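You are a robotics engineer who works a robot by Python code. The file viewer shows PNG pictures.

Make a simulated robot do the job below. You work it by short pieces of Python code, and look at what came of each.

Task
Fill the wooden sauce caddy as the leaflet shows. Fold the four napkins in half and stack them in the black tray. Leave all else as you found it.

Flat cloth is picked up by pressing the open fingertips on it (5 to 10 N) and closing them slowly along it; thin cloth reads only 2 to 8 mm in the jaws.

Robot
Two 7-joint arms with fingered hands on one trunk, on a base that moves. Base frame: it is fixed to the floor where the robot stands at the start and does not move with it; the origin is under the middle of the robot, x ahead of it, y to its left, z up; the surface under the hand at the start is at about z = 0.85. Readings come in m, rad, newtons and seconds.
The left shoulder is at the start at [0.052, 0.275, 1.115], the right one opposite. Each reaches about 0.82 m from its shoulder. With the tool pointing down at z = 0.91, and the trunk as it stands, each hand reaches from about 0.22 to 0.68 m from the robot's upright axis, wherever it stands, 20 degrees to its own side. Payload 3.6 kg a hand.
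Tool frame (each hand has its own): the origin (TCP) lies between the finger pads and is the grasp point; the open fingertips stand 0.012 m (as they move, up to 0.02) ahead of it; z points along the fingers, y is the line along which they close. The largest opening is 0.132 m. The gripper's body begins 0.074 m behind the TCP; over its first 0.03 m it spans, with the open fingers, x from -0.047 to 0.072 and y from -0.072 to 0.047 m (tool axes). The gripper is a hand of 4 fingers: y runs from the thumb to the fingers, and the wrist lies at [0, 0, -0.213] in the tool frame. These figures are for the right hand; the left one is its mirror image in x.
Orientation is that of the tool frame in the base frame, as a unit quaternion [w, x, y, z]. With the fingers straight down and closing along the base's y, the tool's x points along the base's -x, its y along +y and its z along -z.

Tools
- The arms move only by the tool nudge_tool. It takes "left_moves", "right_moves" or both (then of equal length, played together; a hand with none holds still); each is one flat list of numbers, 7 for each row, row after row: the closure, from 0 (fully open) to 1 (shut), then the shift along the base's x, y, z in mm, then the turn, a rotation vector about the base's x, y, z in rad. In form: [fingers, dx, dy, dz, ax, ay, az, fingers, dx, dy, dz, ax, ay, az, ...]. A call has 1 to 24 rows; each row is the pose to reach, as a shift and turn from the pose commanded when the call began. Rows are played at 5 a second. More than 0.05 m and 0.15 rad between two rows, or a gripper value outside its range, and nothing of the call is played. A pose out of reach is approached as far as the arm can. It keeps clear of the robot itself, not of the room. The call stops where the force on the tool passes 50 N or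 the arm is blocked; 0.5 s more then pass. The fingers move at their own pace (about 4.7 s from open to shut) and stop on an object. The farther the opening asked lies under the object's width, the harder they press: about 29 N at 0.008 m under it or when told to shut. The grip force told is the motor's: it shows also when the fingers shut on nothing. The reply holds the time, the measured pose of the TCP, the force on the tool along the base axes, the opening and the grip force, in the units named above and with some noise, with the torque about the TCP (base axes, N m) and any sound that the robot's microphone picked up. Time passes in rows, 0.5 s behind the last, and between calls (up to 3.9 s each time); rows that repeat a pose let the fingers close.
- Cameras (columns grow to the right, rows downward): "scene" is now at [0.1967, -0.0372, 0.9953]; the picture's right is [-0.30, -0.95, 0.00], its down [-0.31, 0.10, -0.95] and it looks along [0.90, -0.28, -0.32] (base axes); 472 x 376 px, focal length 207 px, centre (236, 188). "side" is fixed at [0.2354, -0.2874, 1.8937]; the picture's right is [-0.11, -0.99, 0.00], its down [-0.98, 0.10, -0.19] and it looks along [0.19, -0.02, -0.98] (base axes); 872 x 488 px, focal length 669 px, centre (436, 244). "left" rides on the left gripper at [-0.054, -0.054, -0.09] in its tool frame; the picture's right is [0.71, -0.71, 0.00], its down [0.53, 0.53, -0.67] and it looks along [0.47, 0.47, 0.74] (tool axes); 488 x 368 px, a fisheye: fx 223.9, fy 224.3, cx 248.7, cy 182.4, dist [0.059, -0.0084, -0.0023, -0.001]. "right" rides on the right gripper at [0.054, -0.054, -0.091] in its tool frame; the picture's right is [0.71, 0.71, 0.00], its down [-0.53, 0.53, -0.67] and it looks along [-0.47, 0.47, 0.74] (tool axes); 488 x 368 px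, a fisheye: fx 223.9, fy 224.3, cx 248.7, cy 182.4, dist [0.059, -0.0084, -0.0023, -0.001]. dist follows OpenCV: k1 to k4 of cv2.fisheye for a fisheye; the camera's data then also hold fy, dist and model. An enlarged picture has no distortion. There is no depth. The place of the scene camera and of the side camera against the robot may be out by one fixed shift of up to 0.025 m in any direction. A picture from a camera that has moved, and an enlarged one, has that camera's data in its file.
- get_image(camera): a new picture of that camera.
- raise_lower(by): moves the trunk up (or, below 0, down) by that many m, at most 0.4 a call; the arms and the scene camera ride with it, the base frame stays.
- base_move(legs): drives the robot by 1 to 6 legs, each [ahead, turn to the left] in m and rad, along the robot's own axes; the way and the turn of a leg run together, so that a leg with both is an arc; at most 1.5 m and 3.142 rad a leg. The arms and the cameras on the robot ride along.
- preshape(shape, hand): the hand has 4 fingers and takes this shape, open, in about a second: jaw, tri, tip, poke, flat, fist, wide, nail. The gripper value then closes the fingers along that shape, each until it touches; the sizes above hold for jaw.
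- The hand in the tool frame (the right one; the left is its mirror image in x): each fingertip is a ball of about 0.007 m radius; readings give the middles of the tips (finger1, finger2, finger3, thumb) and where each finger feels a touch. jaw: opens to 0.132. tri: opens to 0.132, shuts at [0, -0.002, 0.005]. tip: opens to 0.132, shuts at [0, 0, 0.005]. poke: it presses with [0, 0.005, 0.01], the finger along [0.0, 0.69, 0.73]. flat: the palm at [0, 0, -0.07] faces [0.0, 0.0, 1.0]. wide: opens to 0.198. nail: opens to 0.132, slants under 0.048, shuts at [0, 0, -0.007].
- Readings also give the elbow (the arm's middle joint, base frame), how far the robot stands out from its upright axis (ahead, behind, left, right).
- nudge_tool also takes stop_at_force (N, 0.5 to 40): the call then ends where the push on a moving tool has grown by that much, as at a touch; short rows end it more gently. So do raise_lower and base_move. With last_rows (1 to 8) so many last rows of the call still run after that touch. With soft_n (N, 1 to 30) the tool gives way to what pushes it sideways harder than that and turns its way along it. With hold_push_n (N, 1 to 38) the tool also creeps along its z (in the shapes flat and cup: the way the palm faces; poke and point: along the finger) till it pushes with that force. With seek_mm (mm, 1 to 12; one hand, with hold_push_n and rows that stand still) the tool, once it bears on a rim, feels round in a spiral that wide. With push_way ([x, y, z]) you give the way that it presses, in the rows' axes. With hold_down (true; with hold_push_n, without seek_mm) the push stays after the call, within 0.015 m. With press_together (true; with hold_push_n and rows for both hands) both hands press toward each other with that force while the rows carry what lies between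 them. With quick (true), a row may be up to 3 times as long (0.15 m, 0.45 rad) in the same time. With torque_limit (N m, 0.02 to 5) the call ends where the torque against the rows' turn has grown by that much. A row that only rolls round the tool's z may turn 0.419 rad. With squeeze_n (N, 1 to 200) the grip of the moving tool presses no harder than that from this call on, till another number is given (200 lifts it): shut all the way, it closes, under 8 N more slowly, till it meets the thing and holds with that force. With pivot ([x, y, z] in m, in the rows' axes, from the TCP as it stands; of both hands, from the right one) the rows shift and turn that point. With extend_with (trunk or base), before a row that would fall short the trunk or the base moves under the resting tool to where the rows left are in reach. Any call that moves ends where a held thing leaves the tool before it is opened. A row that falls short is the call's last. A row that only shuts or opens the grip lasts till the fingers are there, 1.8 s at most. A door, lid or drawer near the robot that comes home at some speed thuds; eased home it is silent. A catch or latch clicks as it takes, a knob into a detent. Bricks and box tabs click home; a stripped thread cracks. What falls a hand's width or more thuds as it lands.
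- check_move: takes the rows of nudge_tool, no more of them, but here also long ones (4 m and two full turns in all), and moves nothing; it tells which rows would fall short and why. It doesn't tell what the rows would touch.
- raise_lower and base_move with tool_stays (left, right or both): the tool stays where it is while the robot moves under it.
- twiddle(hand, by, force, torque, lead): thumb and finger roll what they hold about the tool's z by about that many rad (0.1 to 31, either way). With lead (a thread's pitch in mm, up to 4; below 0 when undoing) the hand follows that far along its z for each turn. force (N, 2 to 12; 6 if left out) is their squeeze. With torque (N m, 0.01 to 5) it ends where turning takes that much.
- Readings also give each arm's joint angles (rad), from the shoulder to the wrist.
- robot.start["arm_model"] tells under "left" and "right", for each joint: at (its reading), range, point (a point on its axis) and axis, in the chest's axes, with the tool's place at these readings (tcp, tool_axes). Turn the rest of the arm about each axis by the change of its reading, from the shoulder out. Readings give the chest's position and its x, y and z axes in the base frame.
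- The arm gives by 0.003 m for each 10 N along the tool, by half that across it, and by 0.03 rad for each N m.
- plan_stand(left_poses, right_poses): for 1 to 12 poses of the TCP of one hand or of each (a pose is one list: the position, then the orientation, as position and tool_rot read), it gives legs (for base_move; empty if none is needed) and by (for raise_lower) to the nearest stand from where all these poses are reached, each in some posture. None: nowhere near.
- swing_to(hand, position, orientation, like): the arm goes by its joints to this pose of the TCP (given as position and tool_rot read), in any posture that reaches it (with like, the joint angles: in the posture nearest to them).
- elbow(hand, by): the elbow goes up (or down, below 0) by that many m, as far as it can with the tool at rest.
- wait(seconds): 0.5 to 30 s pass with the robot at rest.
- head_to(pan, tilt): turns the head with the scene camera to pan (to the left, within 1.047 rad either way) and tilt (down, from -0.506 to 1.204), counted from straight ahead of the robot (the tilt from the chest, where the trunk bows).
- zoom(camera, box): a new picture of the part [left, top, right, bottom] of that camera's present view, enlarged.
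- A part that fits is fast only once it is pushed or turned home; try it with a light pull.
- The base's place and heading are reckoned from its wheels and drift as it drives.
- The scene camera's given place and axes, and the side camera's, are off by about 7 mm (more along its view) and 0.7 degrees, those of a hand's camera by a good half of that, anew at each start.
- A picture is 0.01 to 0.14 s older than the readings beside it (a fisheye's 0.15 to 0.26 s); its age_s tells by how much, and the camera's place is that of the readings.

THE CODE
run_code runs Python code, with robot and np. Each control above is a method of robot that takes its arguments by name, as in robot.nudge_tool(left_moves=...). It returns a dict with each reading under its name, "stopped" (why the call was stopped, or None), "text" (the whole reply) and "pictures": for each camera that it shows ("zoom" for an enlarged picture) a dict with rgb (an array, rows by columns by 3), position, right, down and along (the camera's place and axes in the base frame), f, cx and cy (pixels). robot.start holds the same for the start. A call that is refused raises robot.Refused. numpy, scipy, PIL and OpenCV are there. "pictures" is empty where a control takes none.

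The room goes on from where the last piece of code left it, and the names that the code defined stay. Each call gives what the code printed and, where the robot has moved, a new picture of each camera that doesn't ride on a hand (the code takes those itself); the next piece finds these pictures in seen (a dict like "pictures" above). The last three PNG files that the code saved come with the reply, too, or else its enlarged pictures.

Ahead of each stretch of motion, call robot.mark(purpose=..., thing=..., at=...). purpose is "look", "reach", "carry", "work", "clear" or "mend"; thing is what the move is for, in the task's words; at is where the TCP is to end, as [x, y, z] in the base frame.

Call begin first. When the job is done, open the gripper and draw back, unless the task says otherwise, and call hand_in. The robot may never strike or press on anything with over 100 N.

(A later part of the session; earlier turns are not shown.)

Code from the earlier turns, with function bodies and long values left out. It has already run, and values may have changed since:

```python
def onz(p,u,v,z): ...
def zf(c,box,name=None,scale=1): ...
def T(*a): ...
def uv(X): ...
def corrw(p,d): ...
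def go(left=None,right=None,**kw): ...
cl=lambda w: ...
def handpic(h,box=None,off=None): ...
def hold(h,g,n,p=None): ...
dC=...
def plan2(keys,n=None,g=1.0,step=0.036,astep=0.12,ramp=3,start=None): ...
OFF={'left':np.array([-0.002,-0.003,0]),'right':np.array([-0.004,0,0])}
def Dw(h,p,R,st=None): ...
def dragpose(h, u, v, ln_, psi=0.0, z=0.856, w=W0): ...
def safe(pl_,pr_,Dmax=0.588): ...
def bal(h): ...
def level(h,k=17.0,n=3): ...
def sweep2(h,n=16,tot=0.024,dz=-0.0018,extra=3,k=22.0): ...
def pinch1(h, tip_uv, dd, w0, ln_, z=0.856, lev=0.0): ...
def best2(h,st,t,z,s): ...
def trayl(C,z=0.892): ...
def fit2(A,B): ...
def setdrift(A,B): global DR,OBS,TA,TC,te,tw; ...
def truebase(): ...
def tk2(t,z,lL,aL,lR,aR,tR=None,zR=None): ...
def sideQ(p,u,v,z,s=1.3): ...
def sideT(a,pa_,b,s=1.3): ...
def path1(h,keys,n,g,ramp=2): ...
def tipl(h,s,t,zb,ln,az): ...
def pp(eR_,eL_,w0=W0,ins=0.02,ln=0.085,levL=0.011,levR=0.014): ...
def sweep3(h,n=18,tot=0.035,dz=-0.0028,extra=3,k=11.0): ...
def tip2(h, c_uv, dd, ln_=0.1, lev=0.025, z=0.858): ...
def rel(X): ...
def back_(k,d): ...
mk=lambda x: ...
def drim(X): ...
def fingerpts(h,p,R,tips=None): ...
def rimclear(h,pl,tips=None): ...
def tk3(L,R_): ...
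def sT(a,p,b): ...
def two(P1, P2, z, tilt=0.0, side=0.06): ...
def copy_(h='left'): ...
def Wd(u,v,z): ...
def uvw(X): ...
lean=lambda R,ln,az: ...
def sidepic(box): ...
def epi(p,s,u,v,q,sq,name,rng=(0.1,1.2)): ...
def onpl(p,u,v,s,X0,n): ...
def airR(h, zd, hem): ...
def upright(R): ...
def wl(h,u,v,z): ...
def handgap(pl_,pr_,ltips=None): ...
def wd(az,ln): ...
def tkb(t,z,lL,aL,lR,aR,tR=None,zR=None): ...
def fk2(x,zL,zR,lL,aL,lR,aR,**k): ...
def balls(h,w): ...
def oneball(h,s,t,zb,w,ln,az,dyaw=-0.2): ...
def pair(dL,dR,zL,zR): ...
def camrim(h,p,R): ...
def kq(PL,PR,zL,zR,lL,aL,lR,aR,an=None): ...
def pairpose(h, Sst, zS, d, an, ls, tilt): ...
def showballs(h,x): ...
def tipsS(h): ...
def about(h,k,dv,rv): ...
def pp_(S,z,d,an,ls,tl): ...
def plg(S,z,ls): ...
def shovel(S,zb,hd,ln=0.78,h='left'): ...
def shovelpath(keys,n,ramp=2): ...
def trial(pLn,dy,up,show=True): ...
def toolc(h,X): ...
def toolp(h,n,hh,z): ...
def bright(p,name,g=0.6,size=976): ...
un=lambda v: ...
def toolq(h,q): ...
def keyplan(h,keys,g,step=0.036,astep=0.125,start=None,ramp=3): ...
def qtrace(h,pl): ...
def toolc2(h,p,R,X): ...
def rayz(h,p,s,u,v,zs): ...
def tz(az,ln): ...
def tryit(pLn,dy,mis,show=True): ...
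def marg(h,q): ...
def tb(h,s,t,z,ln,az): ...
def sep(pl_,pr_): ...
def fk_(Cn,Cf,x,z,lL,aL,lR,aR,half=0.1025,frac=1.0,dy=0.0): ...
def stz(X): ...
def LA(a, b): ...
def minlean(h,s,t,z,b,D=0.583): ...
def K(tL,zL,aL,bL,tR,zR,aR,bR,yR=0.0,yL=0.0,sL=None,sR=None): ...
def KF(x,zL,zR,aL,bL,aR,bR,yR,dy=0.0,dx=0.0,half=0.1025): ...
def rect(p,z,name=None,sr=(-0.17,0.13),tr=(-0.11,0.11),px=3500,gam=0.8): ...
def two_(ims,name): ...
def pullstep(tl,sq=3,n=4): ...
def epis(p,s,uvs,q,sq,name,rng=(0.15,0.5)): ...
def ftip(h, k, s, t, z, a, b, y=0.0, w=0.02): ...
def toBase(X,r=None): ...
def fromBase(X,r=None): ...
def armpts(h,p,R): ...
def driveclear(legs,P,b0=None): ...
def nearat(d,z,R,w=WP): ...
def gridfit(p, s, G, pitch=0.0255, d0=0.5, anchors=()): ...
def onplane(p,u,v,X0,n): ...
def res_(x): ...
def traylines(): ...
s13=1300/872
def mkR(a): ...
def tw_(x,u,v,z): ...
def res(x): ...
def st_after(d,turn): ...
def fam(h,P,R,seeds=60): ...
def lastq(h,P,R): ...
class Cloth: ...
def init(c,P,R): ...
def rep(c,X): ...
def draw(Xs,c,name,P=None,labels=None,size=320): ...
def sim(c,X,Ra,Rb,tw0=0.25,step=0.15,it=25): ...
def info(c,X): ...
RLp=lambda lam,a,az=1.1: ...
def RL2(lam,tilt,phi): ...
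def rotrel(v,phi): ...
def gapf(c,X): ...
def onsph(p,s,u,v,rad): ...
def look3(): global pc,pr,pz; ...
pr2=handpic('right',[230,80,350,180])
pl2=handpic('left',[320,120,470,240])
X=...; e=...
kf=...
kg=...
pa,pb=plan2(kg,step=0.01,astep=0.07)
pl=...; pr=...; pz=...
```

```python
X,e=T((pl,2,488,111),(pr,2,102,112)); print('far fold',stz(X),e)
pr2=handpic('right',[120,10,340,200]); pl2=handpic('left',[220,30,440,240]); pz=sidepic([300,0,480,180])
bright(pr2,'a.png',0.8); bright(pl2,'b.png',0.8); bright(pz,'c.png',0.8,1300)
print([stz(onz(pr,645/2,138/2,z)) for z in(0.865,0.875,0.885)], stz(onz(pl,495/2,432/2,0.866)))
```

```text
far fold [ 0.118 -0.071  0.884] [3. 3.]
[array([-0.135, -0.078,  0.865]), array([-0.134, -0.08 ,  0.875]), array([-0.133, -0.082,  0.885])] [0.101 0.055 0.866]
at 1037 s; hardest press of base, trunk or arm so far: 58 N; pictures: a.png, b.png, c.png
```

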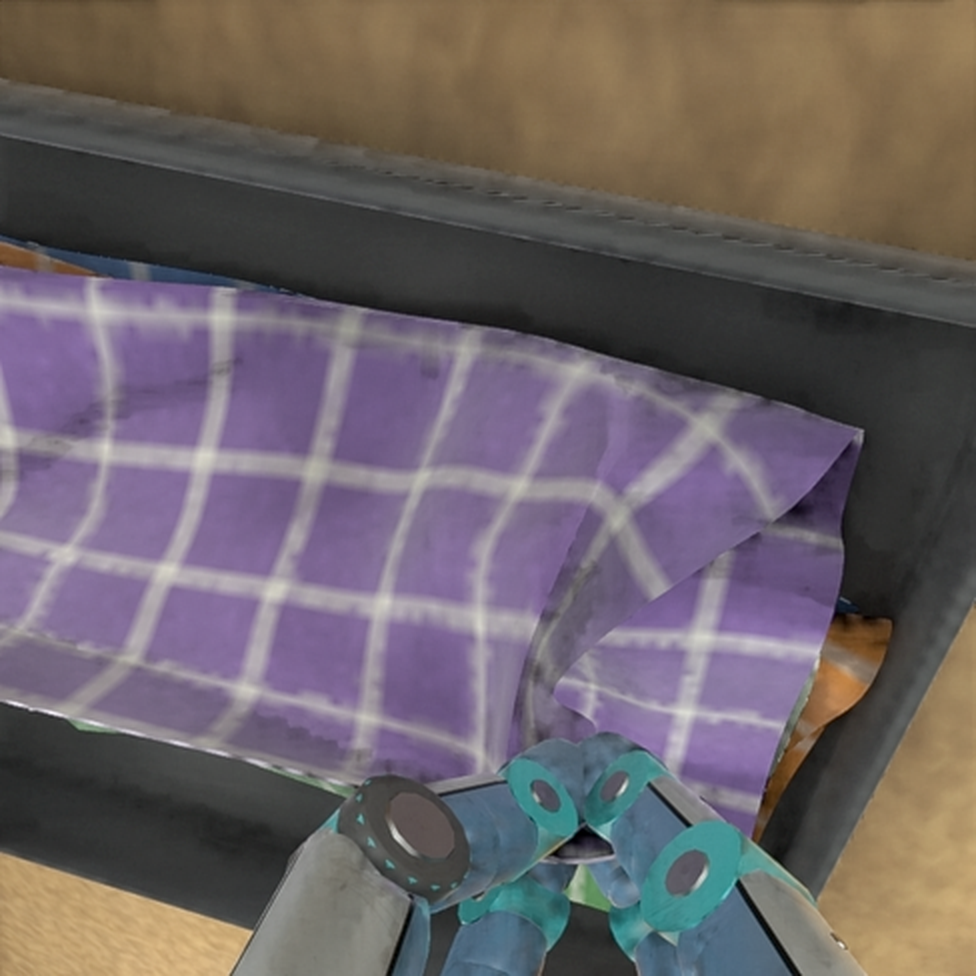

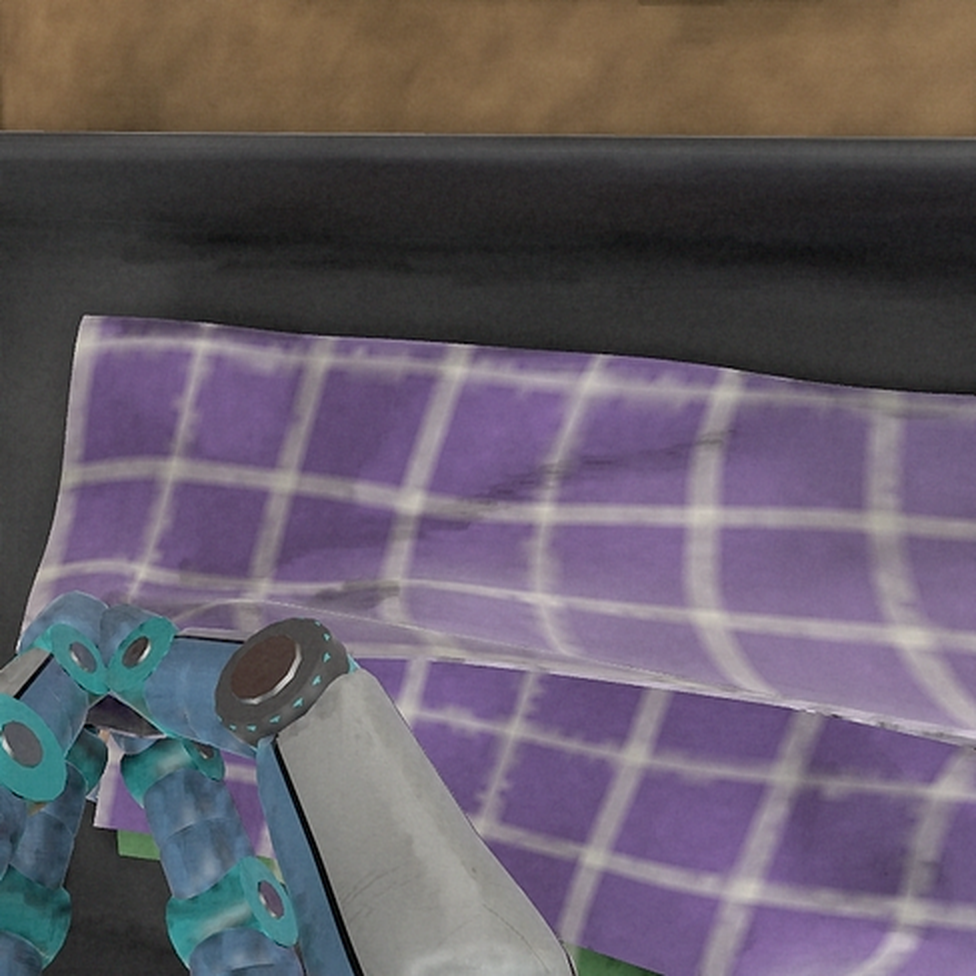

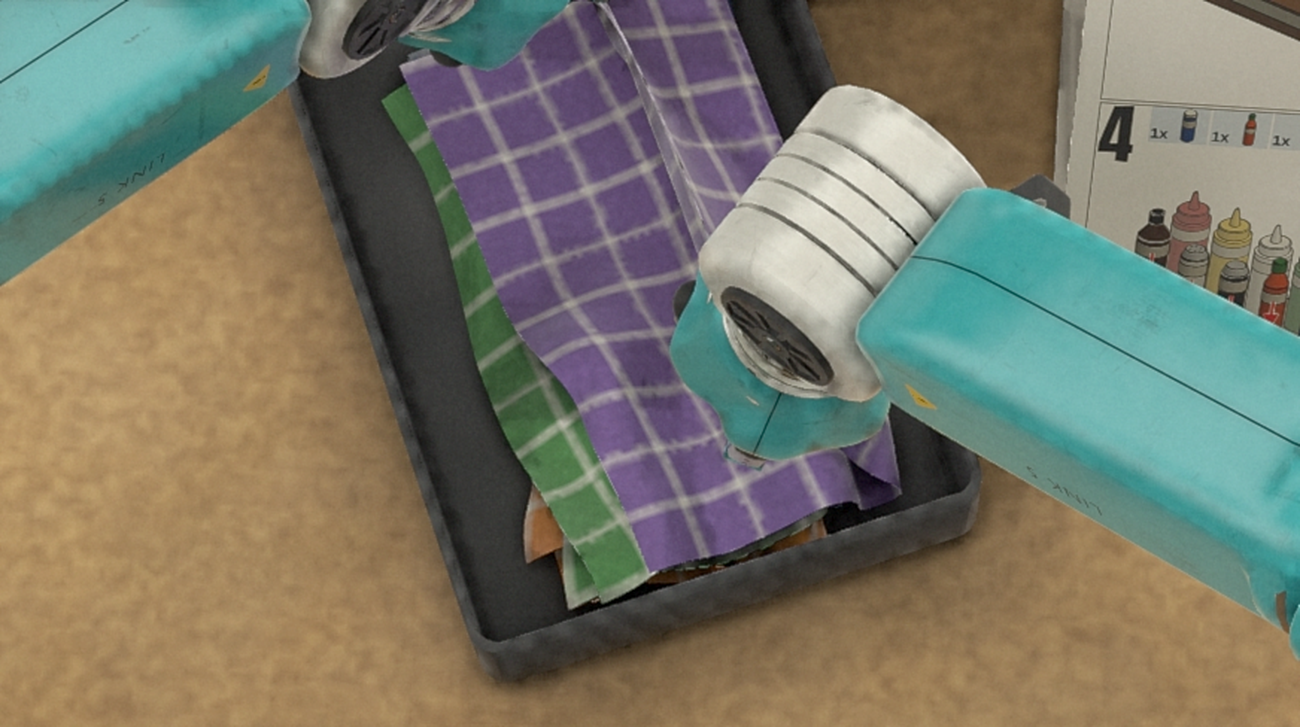

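```python
Cn=np.array([-0.141,0.034]); Cf=np.array([0.104,0.057])
for aR,bR in ((.30,.12),(.26,.12),(.26,.05),(.22,.15)):
    kh=[KF(-.047,.906,.916,.35,-.41,(aR+.26)/2,(bR+.06)/2,.02,0.0,dx=0.0,half=.1),KF(-.029,.886,.903,.32,-.42,aR,bR,0,-0.001,dx=0.0,half=.1)]
    pa,pb=plan2(kh,step=0.009,astep=0.07); print(aR,bR,len(pa),handgap(pa,pb).min(),rimclear('left',pa).min(),rimclear('right',pb).min(),sep(pa,pb)[-1]); safe(pa,pb)
k=kh[-1]; print(stz(k[0]+k[1].apply([0,0,.008])+OFF['left']),stz(k[2]+k[3].apply([0,0,.008])+OFF['right']))
for a,b in (((700,637),(818,483)),((683,718),(745,503))):
    X,e=T((pr2,2,*a),(pz,s13,*b)); print(stz(X),e)
for a,b in (((745,893),(565,300)),((592,857),(533,212)),((632,752),(588,187)),((783,773),(630,285))):
    X,e=T((pl2,2,*a),(pz,s13,*b)); print(stz(X),e)
```

```text
0.3 0.12 9 0.087 0.025 0.023 0.201
left Dmax 0.565 q2min 0.61 clear [0.201 0.263 0.304 0.093] g 1.0 1.0
right Dmax 0.558 q2min 0.13 clear [0.106 0.111 0.188 0.11 ] g 1.0 1.0
every row is in reach
0.26 0.12 9 0.087 0.025 0.024 0.201
left Dmax 0.565 q2min 0.61 clear [0.201 0.263 0.304 0.093] g 1.0 1.0
right Dmax 0.558 q2min 0.11 clear [0.112 0.112 0.191 0.115] g 1.0 1.0
every row is in reach
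0.26 0.05 9 0.087 0.025 0.023 0.201
left Dmax 0.565 q2min 0.61 clear [0.201 0.263 0.304 0.093] g 1.0 1.0
right Dmax 0.559 q2min 0.07 clear [0.108 0.11  0.186 0.109] g 1.0 1.0
every row is in reach
0.22 0.15 9 0.087 0.025 0.025 0.201
left Dmax 0.565 q2min 0.61 clear [0.201 0.263 0.304 0.093] g 1.0 1.0
right Dmax 0.564 q2min 0.1 clear [0.119 0.114 0.196 0.122] g 1.0 1.0
every row is in reach
[0.083 0.026 0.886] [-0.116  0.007  0.903]
[-0.123 -0.04   0.875] [6.8 6.8]
[-0.122 -0.013  0.868] [3.9 3.9]
[-0.034  0.021  0.888] [7.3 7.3]
[-0.002  0.02   0.899] [9.6 9.6]
[ 0.    -0.003  0.904] [8.7 8.7]
[-0.033 -0.004  0.884] [5.8 5.8]
at 1037 s; hardest press of base, trunk or arm so far: 58 N; pictures: scene, side
```

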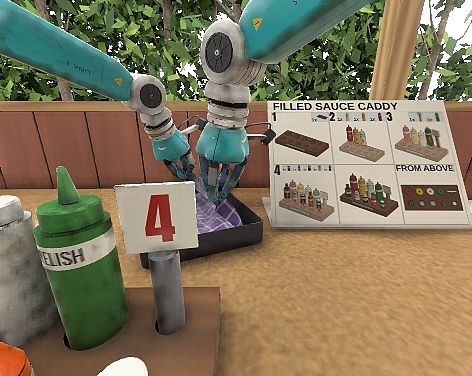

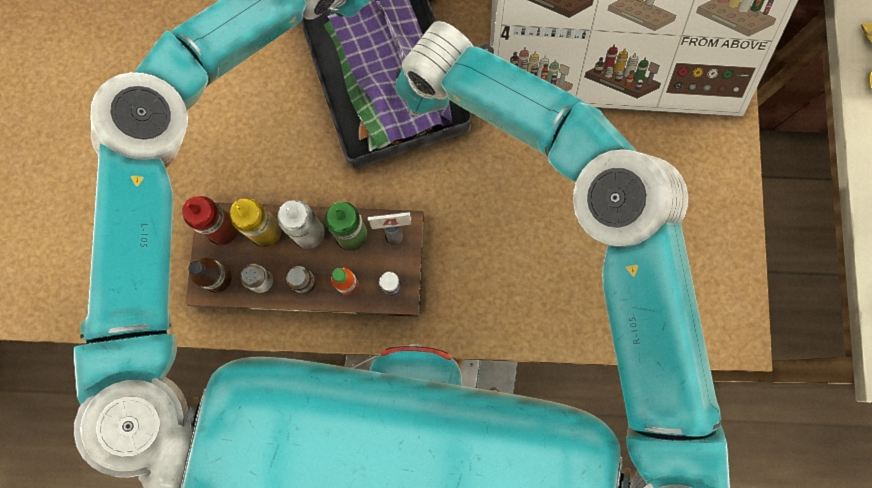

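```python
kh=[KF(-.047,.906,.914,.35,-.41,.24,.09,.02,0.0,dx=0.0,half=.1),KF(-.029,.886,.899,.32,-.42,.22,.14,0,-0.001,dx=0.0,half=.1)]
pa,pb=plan2(kh,step=0.009,astep=0.07)
if safe(pa,pb):
    robot.mark(purpose='work',thing='purple napkin (fold in half)',at=list(kh[-1][0].round(3)))
    r=go(pa,pb)
    pr=handpic('right'); pl=handpic('left'); pz=sidepic([300,0,480,180]); pc=corrw(zf('scene',[170,130,290,250]),dC); bright(pl,'a.png',0.7); bright(pz,'b.png',0.7,1300); bright(pr,'c.png',0.7)
```

```text
left Dmax 0.565 q2min 0.61 clear [0.201 0.263 0.304 0.093] g 1.0 1.0
right Dmax 0.565 q2min 0.09 clear [0.118 0.114 0.196 0.118] g 1.0 1.0
every row is in reach
left t 1039.4 pos [0.8383, -0.1584, 0.8935] zdir [ 0.404 -0.297 -0.865] yaw -0.438 F [-0.8, 0.0, 0.5] w 0.0 grip 25.2 q [1.477, 0.695, -1.71, 0.998, -1.386, 0.67, -1.192]
right t 1039.4 pos [0.6566, -0.2393, 0.907] zdir [ 0.173  0.192 -0.966] yaw 1.157 F [0.1, -0.1, -0.3] w 0.0 grip 24.9 q [1.773, 0.089, -1.824, 0.923, -1.115, 0.923, 1.274]
left joints allow a turn about the tool's z of: [1.745, -4.712]
right joints allow a turn about the tool's z of: [1.745, -4.189]
hardest press of base, trunk or arm so far: 58 N
stops so far: 2
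at 1039 s; hardest press of base, trunk or arm so far: 58 N; pictures: scene, side, a.png, b.png, c.png
```

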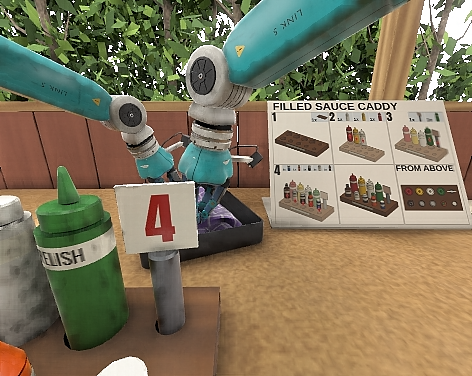

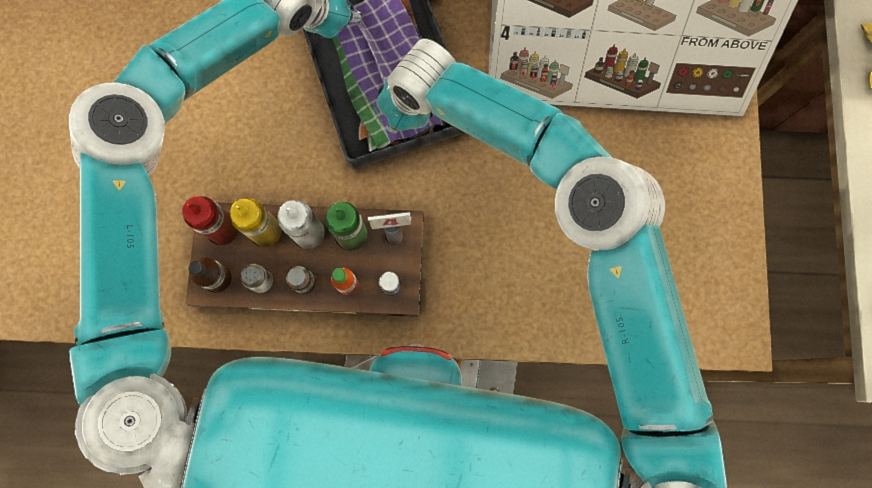

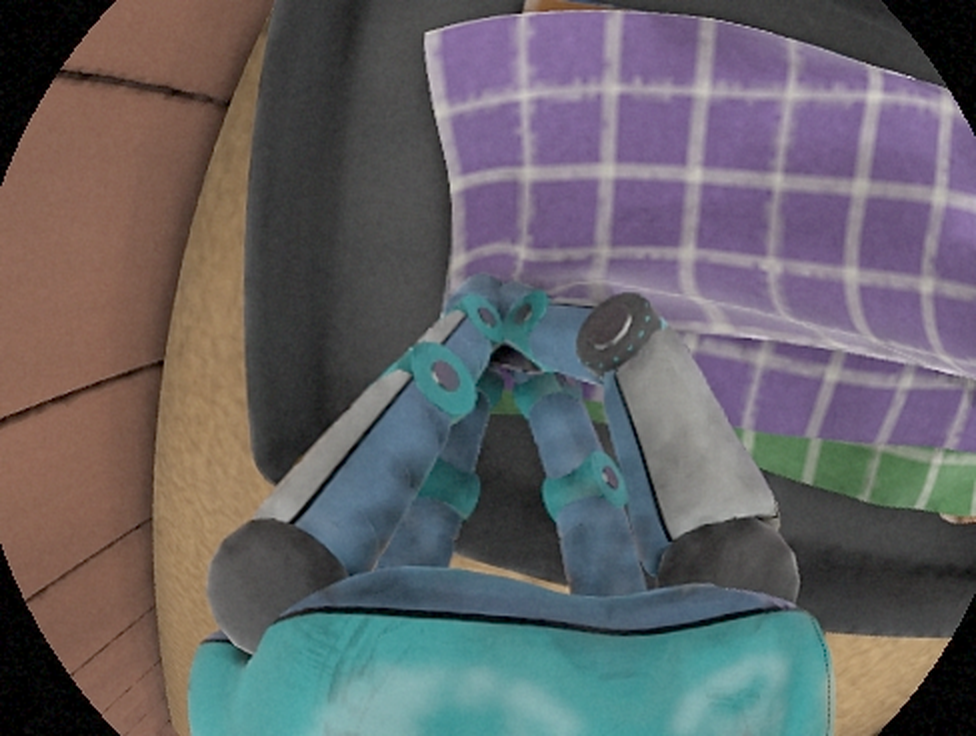

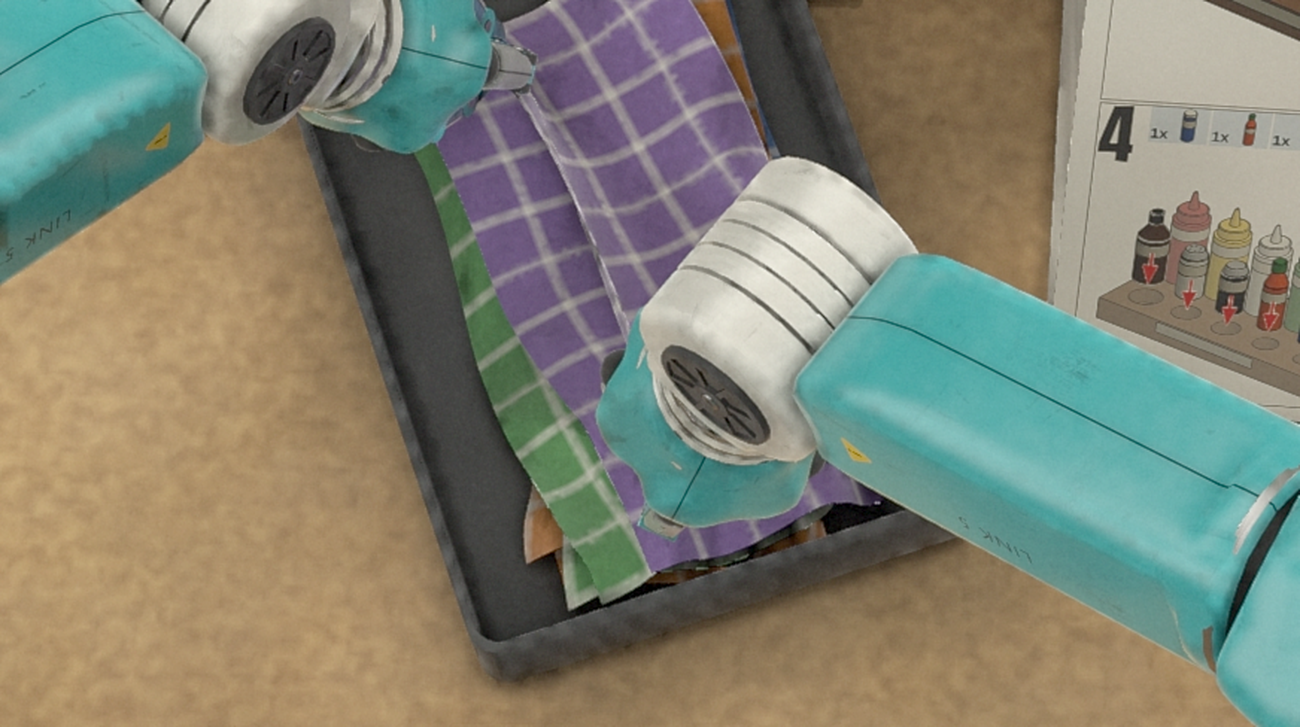

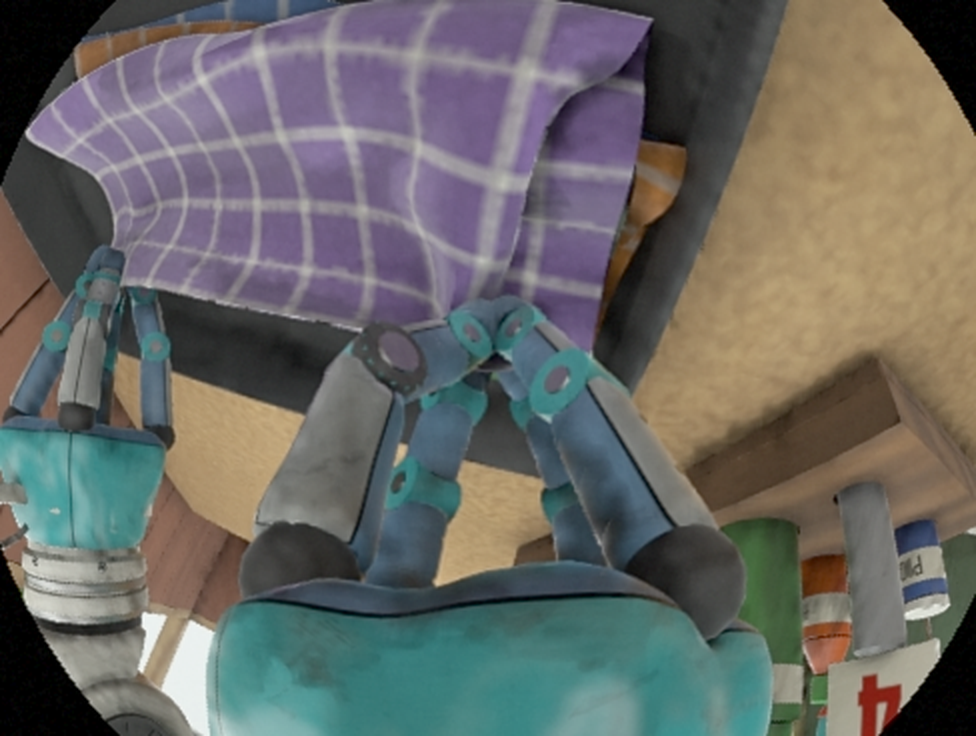

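```python
print(stz(onz(pl,500/2,390/2,0.866)))
kr=[KF(-.012,.886,.895,.32,-.40,.22,.24,0,0.0,dx=0.0,half=.102),KF(.004,.888,.895,.32,-.36,.22,.34,0,0.0,dx=0.001,half=.105),KF(.014,.915,.922,.33,-.30,.26,.40,0,0.0,dx=0.002,half=.106),KF(.016,.975,.985,.35,-.2,.30,.42,0,0.0,dx=0.002,half=.106)]
g=cl(0.019)
pa,pb=plan2(kr,step=0.011,astep=0.07,g=g,ramp=2)
pa=hold('left',g,2)+pa; pb=hold('right',g,2)+pb
print(len(pa),handgap(pa,pb).min(),rimclear('left',pa,balls('left',0.02)),rimclear('right',pb,balls('right',0.02))); safe(pa,pb)
for i in range(0,len(pa),1):
    print(i,np.array([stz(pa[i][1]+OFF['left']+pa[i][2].apply(b))[1:] for b in balls('left',0.019)]).ravel(),np.array([stz(pb[i][1]+OFF['right']+pb[i][2].apply(b))[1:] for b in balls('right',0.019)]).ravel())
```

```text
[0.083 0.052 0.866]
16 0.096 [0.025 0.025 0.022 0.014 0.006 0.003 0.005 0.011 0.017 0.025 0.034 0.044 0.053 0.062 0.07  0.074] [0.018 0.018 0.017 0.014 0.011 0.008 0.01  0.017 0.024 0.033 0.042 0.051 0.061 0.071 0.078 0.082]
left Dmax 0.559 q2min 0.69 clear [0.197 0.252 0.297 0.093] g 0.86 0.86
right Dmax 0.564 q2min 0.08 clear [0.097 0.083 0.172 0.112] g 0.86 0.86
every row is in reach
0 [0.018 0.897 0.039 0.887 0.036 0.881 0.015 0.891] [-0.005  0.898  0.018  0.901  0.02   0.906 -0.003  0.904]
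1 [0.018 0.897 0.039 0.887 0.036 0.881 0.015 0.891] [-0.005  0.898  0.018  0.901  0.02   0.906 -0.003  0.904]
2 [0.022 0.897 0.044 0.887 0.04  0.881 0.019 0.891] [-0.001  0.896  0.022  0.9    0.024  0.905  0.001  0.902]
3 [0.03  0.896 0.052 0.887 0.048 0.88  0.027 0.89 ] [0.006 0.894 0.029 0.898 0.031 0.903 0.008 0.899]
4 [0.04  0.897 0.062 0.888 0.058 0.881 0.037 0.891] [0.017 0.892 0.039 0.898 0.04  0.903 0.018 0.897]
5 [0.05  0.898 0.072 0.889 0.068 0.883 0.047 0.892] [0.027 0.891 0.049 0.898 0.05  0.904 0.028 0.897]
6 [0.056 0.905 0.078 0.897 0.075 0.89  0.053 0.898] [0.034 0.898 0.056 0.905 0.057 0.912 0.035 0.904]
7 [0.059 0.915 0.081 0.907 0.078 0.9   0.056 0.908] [0.037 0.907 0.059 0.915 0.06  0.922 0.038 0.913]
8 [0.061 0.924 0.083 0.917 0.08  0.91  0.058 0.918] [0.039 0.917 0.061 0.925 0.062 0.932 0.04  0.923]
9 [0.061 0.934 0.083 0.927 0.08  0.92  0.058 0.928] [0.04  0.927 0.061 0.935 0.062 0.942 0.041 0.934]
10 [0.062 0.944 0.084 0.938 0.081 0.931 0.058 0.937] [0.04  0.937 0.062 0.946 0.062 0.953 0.041 0.944]
11 [0.062 0.954 0.084 0.948 0.081 0.94  0.059 0.947] [0.041 0.947 0.062 0.956 0.063 0.963 0.041 0.954]
12 [0.062 0.963 0.084 0.958 0.081 0.95  0.059 0.956] [0.041 0.957 0.062 0.966 0.063 0.973 0.042 0.964]
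13 [0.062 0.973 0.085 0.967 0.082 0.96  0.059 0.966] [0.041 0.967 0.063 0.976 0.063 0.983 0.042 0.975]
14 [0.062 0.98  0.085 0.975 0.082 0.968 0.059 0.973] [0.041 0.975 0.063 0.984 0.063 0.992 0.042 0.983]
15 [0.062 0.984 0.085 0.979 0.082 0.971 0.059 0.977] [0.041 0.979 0.063 0.988 0.063 0.996 0.042 0.987]
at 1039 s; hardest press of base, trunk or arm so far: 58 N; pictures: scene, side
```

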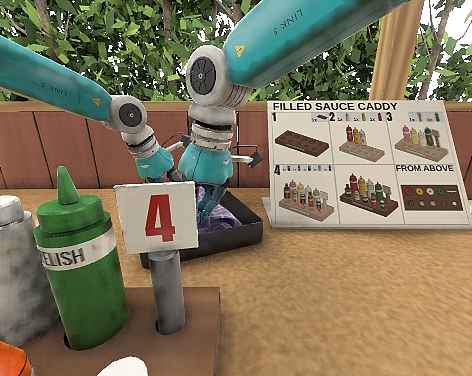

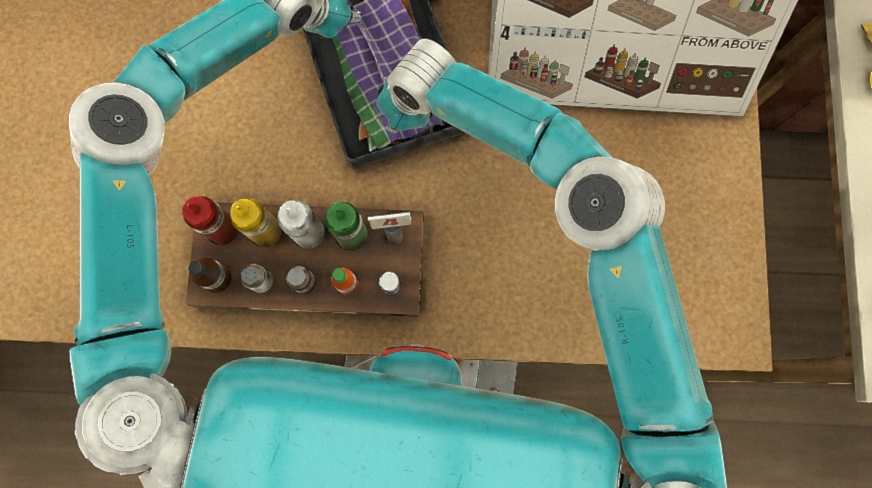

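```python
kr=[KF(-.013,.885,.895,.32,-.35,.22,.24,0,0.0,dx=0.001,half=.102),KF(.002,.886,.895,.32,-.27,.22,.34,0,0.0,dx=0.003,half=.105),KF(.011,.915,.922,.33,-.22,.26,.40,0,0.0,dx=0.004,half=.106),KF(.014,.98,.99,.35,-.15,.30,.42,0,0.0,dx=0.004,half=.106)]
pa,pb=plan2(kr,step=0.011,astep=0.07,g=g,ramp=2)
pa=hold('left',g,2)+pa; pb=hold('right',g,2)+pb
rc=(rimclear('left',pa,balls('left',0.02)).min(),rimclear('right',pb,balls('right',0.02)).min()); print(len(pa),handgap(pa,pb).min(),rc)
if safe(pa,pb) and min(rc)>0.005:
    robot.mark(purpose='clear',thing='purple napkin',at=list(kr[-1][0].round(3)))
    r=go(pa,pb)
    pr=handpic('right'); pl=handpic('left'); pz=sidepic([300,0,480,180]); pc=corrw(zf('scene',[170,130,290,250]),dC); bright(pl,'a.png',0.7); bright(pz,'b.png',0.7,1300); bright(pr,'c.png',0.7)
```

```text
16 0.096 (np.float64(0.005), np.float64(0.007))
left Dmax 0.559 q2min 0.69 clear [0.202 0.254 0.302 0.093] g 0.86 0.86
right Dmax 0.564 q2min 0.08 clear [0.097 0.083 0.172 0.111] g 0.86 0.86
every row is in reach
at 1039 s; hardest press of base, trunk or arm so far: 58 N; pictures: scene, side
```

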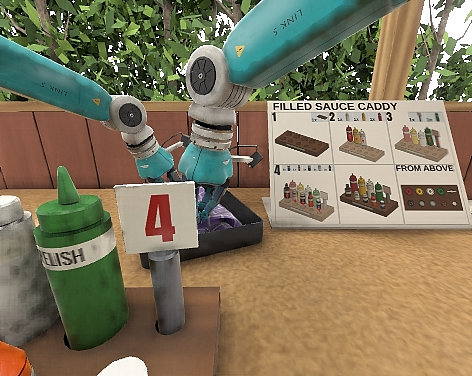

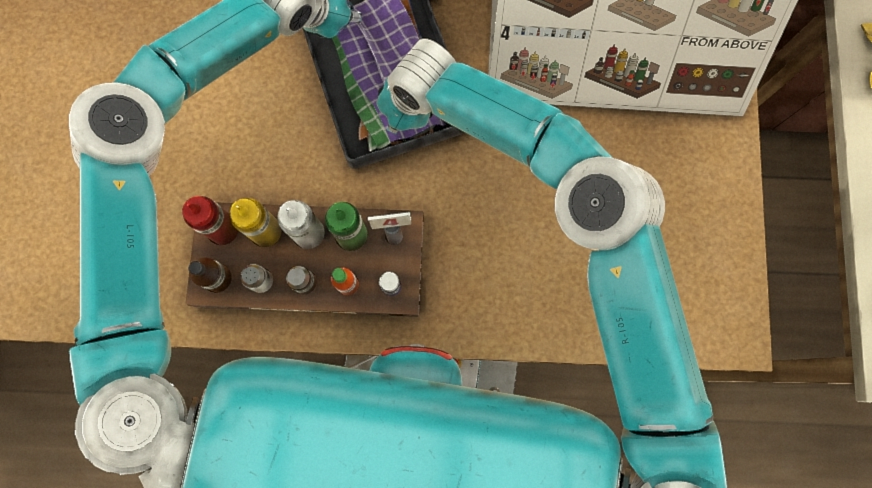

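```python
robot.mark(purpose='clear',thing='purple napkin',at=list(kr[-1][0].round(3)))
r=go(pa,pb)
pr=handpic('right'); pl=handpic('left'); pz=sidepic([300,0,480,180]); pc=corrw(zf('scene',[170,130,290,250]),dC); bright(pl,'a.png',0.7); bright(pz,'b.png',0.7,1300); bright(pr,'c.png',0.7)
```

```text
left t 1043.7 pos [0.8297, -0.1179, 0.9868] zdir [ 0.37  -0.045 -0.928] yaw -0.379 F [0.1, 0.4, 0.4] w 0.0194 grip 0.0 q [1.707, 0.75, -1.813, 1.07, -1.395, 0.991, -1.112]
right t 1043.7 pos [0.6353, -0.2006, 0.9979] zdir [ 0.157  0.467 -0.87 ] yaw 1.178 F [-0.6, -0.3, -0.6] w 0.0202 grip 0.0 q [1.819, 0.272, -1.653, 1.164, -1.033, 0.812, 1.293]
left joints allow a turn about the tool's z of: [1.745, -4.189]
right joints allow a turn about the tool's z of: [2.094, -4.363]
hardest press of base, trunk or arm so far: 58 N
stops so far: 2
at 1044 s; hardest press of base, trunk or arm so far: 58 N; pictures: scene, side, a.png, b.png, c.png
```

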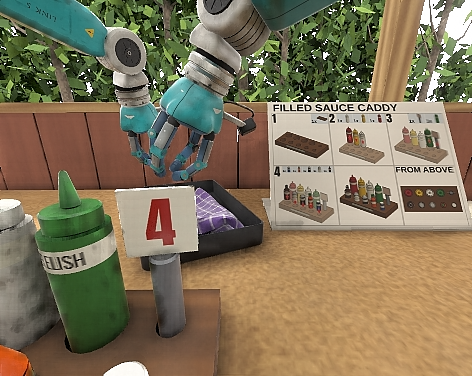

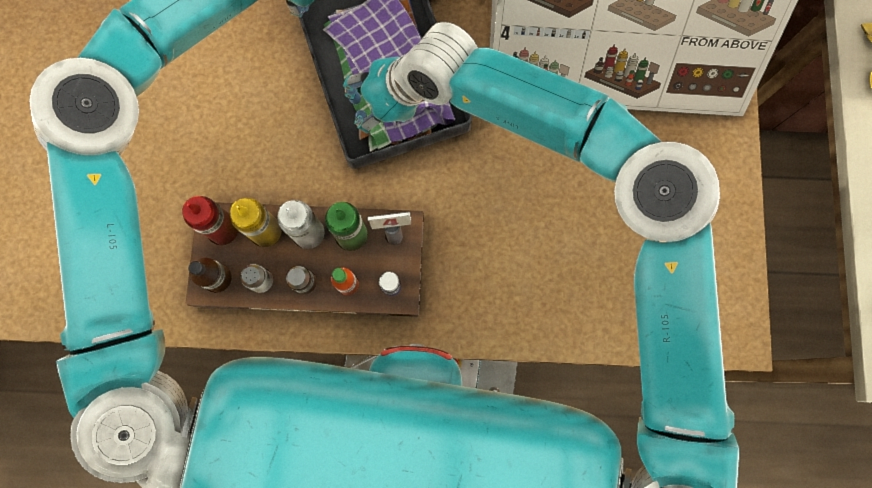

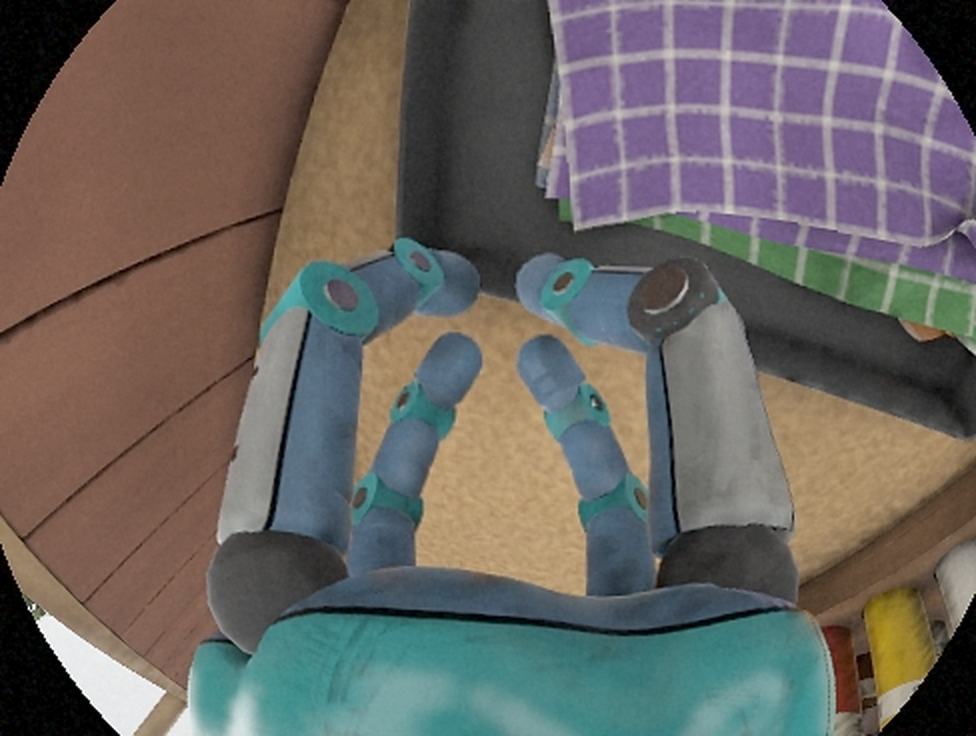

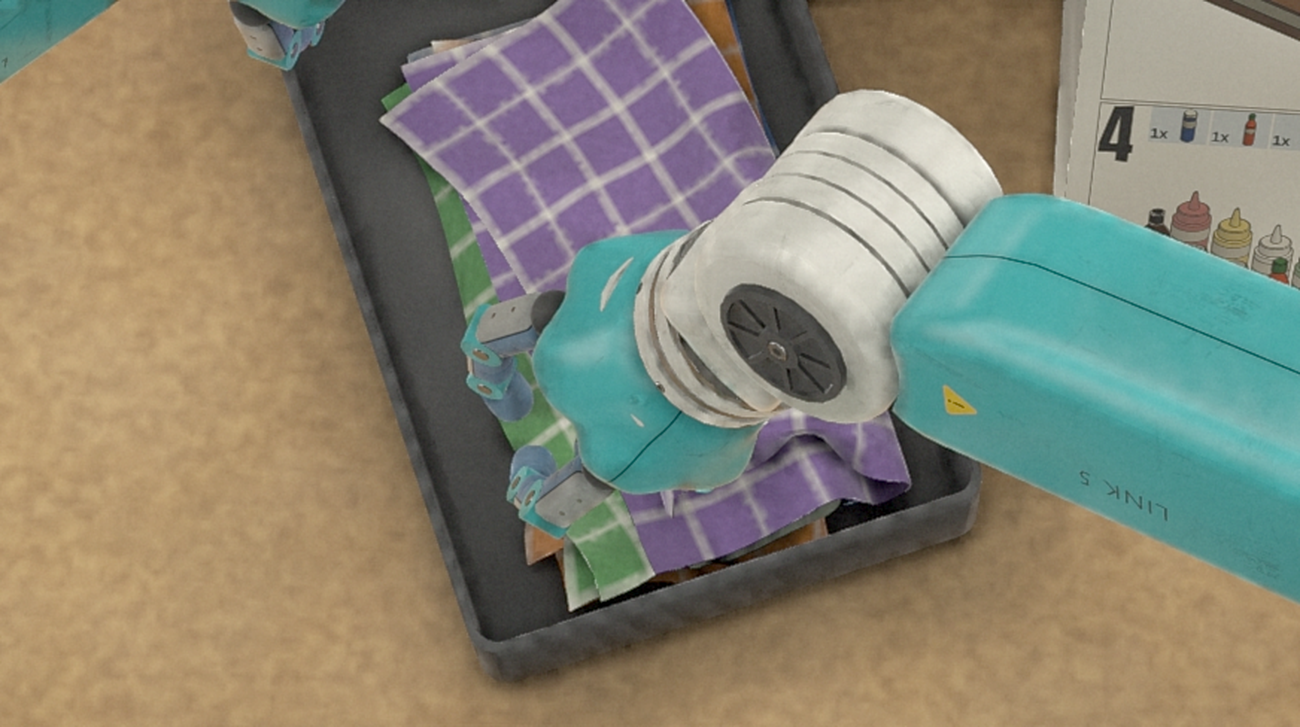

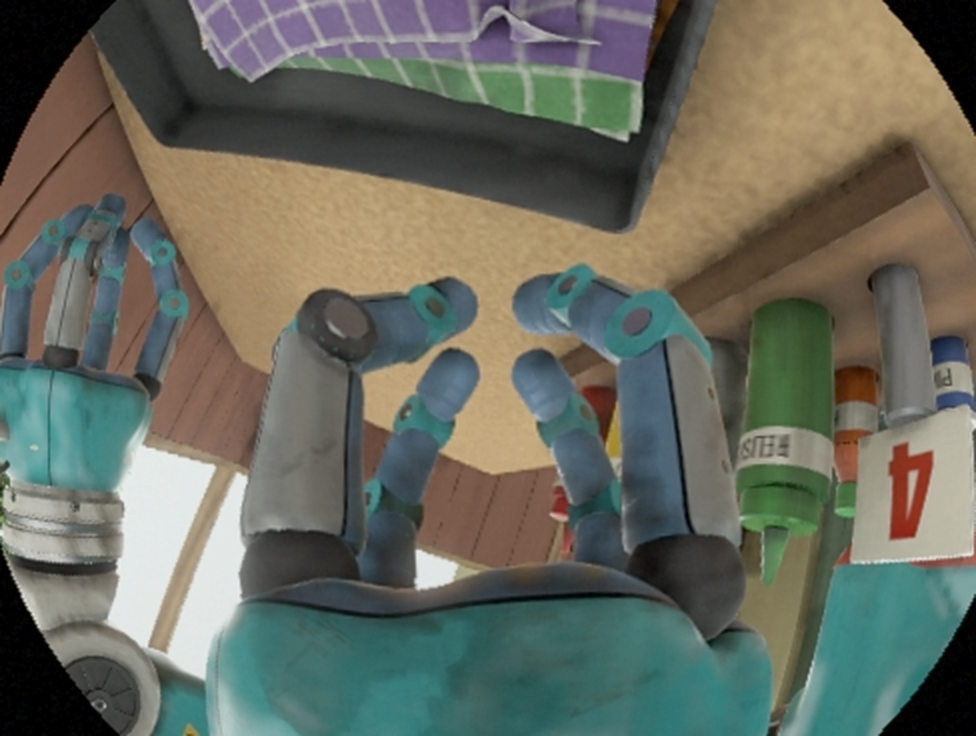

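```python
pr2=handpic('right',[200,0,350,90]); pl2=handpic('left',[380,40,488,170]); pc=corrw(zf('scene',[185,170,265,250]),dC)
bright(pr2,'a.png',0.8); bright(pl2,'b.png',0.8); bright(pc,'c.png',0.7)
```

```text
at 1044 s; hardest press of base, trunk or arm so far: 58 N; pictures: a.png, b.png, c.png
```

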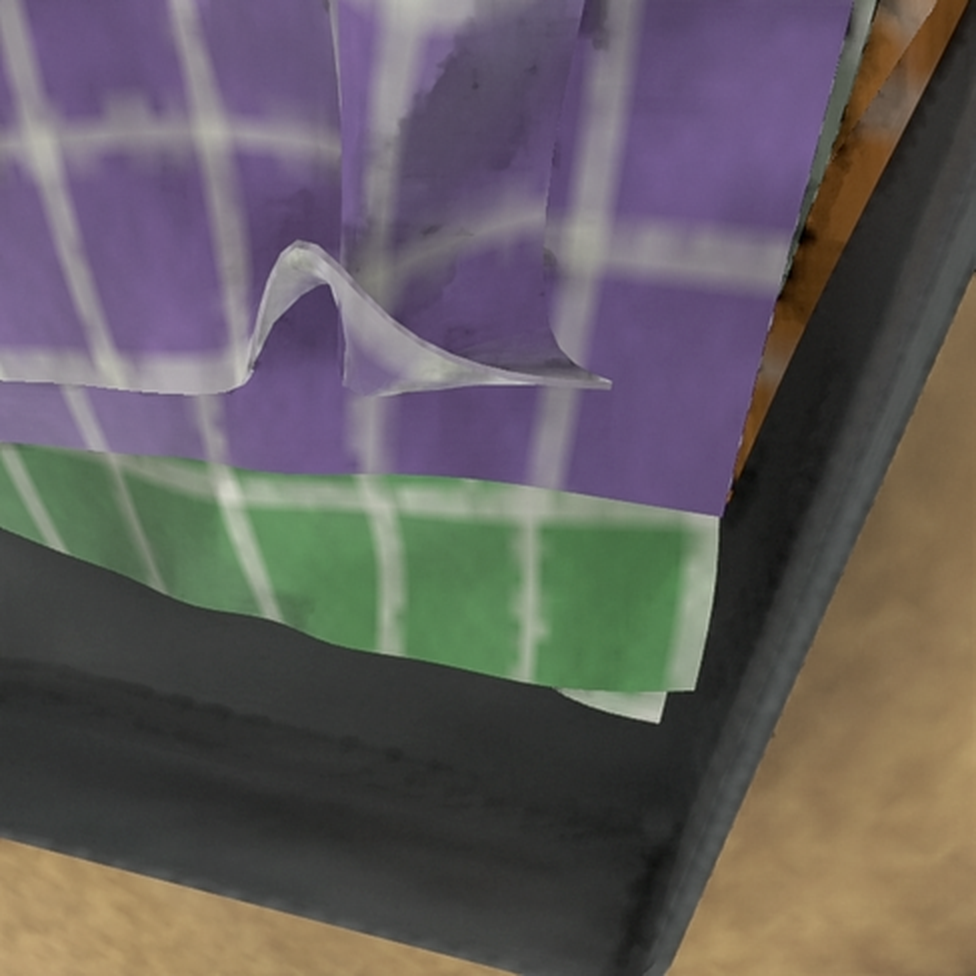

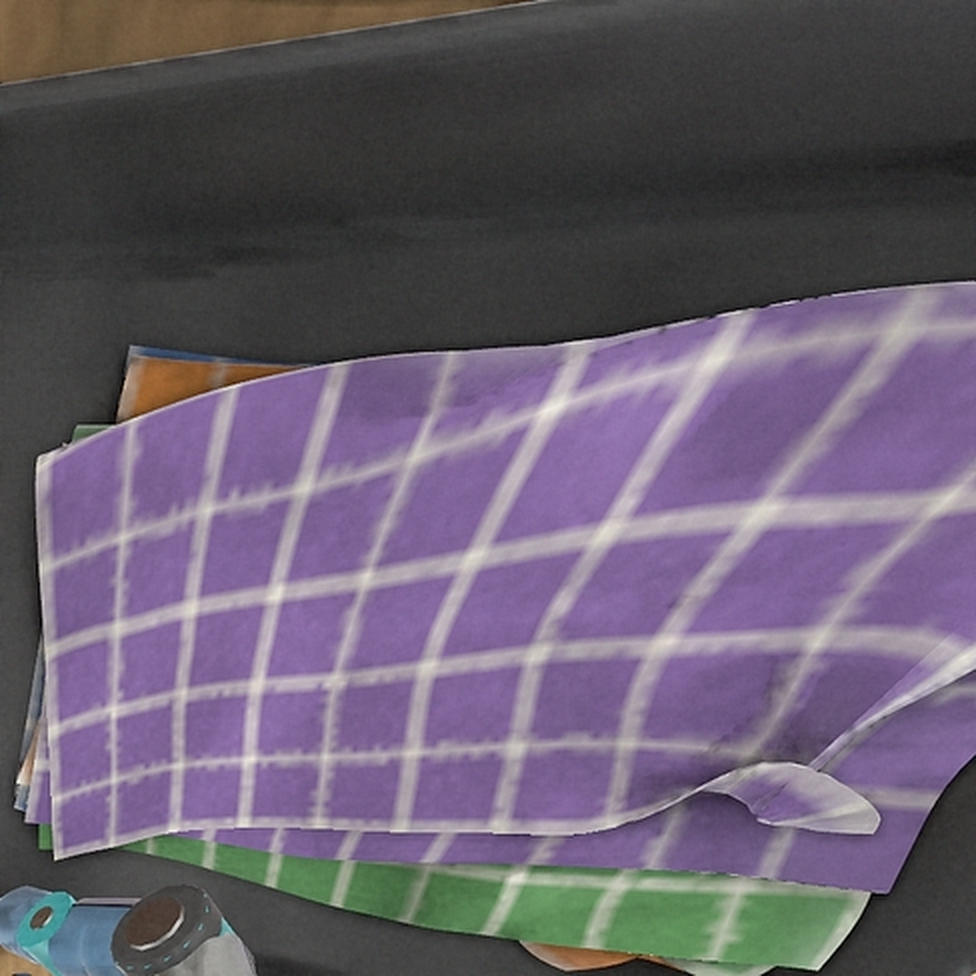

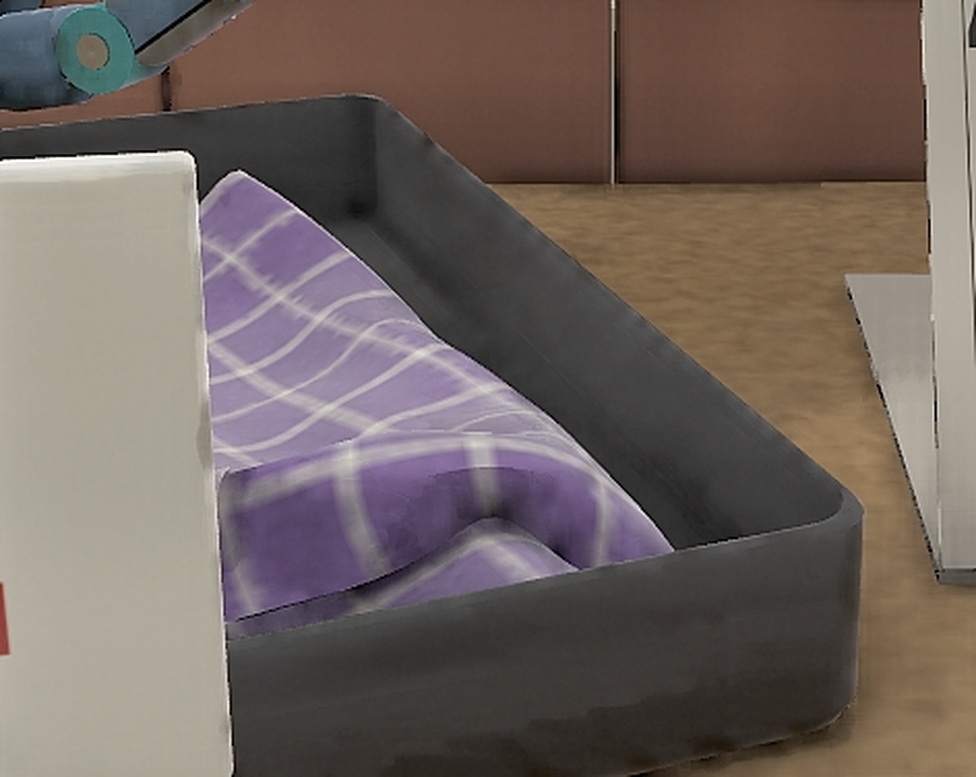

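```python
for nm,a,b in (('A',(610,385),(878,832)),('crest',(300,243),(770,762)),('stripbase',(368,396),(760,822)),('D',(722,517),(888,893)),('low11',(585,252),(815,788)),('top3',(245,380),(612,825)),('lowhem1',(543,485),(768,880))):
    X,e=T((pr2,2,*a),(pl2,2,*b)); print(nm,stz(X),e)
print('A side',stz(T((pr2,2,610,385),(pz,s13,671,516))[0]),'D side',stz(T((pr2,2,722,517),(pz,s13,654,574))[0]))
print('B',stz(T((pl2,2,55,860),(pz,s13,379,121))[0]),'C',stz(T((pl2,2,24,823),(pz,s13,401,67))[0]))
pl3=handpic('left',[455,90,488,140]); bright(pl3,'a.png',0.8); epis(pr2,2,[(610,385),(550,335),(545,215),(460,362),(400,325)],pl3,2,'b.png',rng=(0.12,0.25))
```

```text
A [-0.126  0.015  0.884] [1.1 1.1]
crest [-0.089  0.004  0.891] [1.5 1.5]
stripbase [-0.098  0.017  0.891] [1.6 1.6]
D [-0.144  0.029  0.88 ] [0.9 0.9]
low11 [-0.118  0.008  0.872] [1.9 1.9]
top3 [-0.078  0.024  0.88 ] [1.8 1.8]
lowhem1 [-0.12   0.03   0.879] [0.6 0.6]
A side [-0.127  0.016  0.884] D side [-0.145  0.03   0.879]
B [0.086 0.074 0.852] C [0.103 0.059 0.859]
at 1044 s; hardest press of base, trunk or arm so far: 58 N; pictures: a.png, b.png
```

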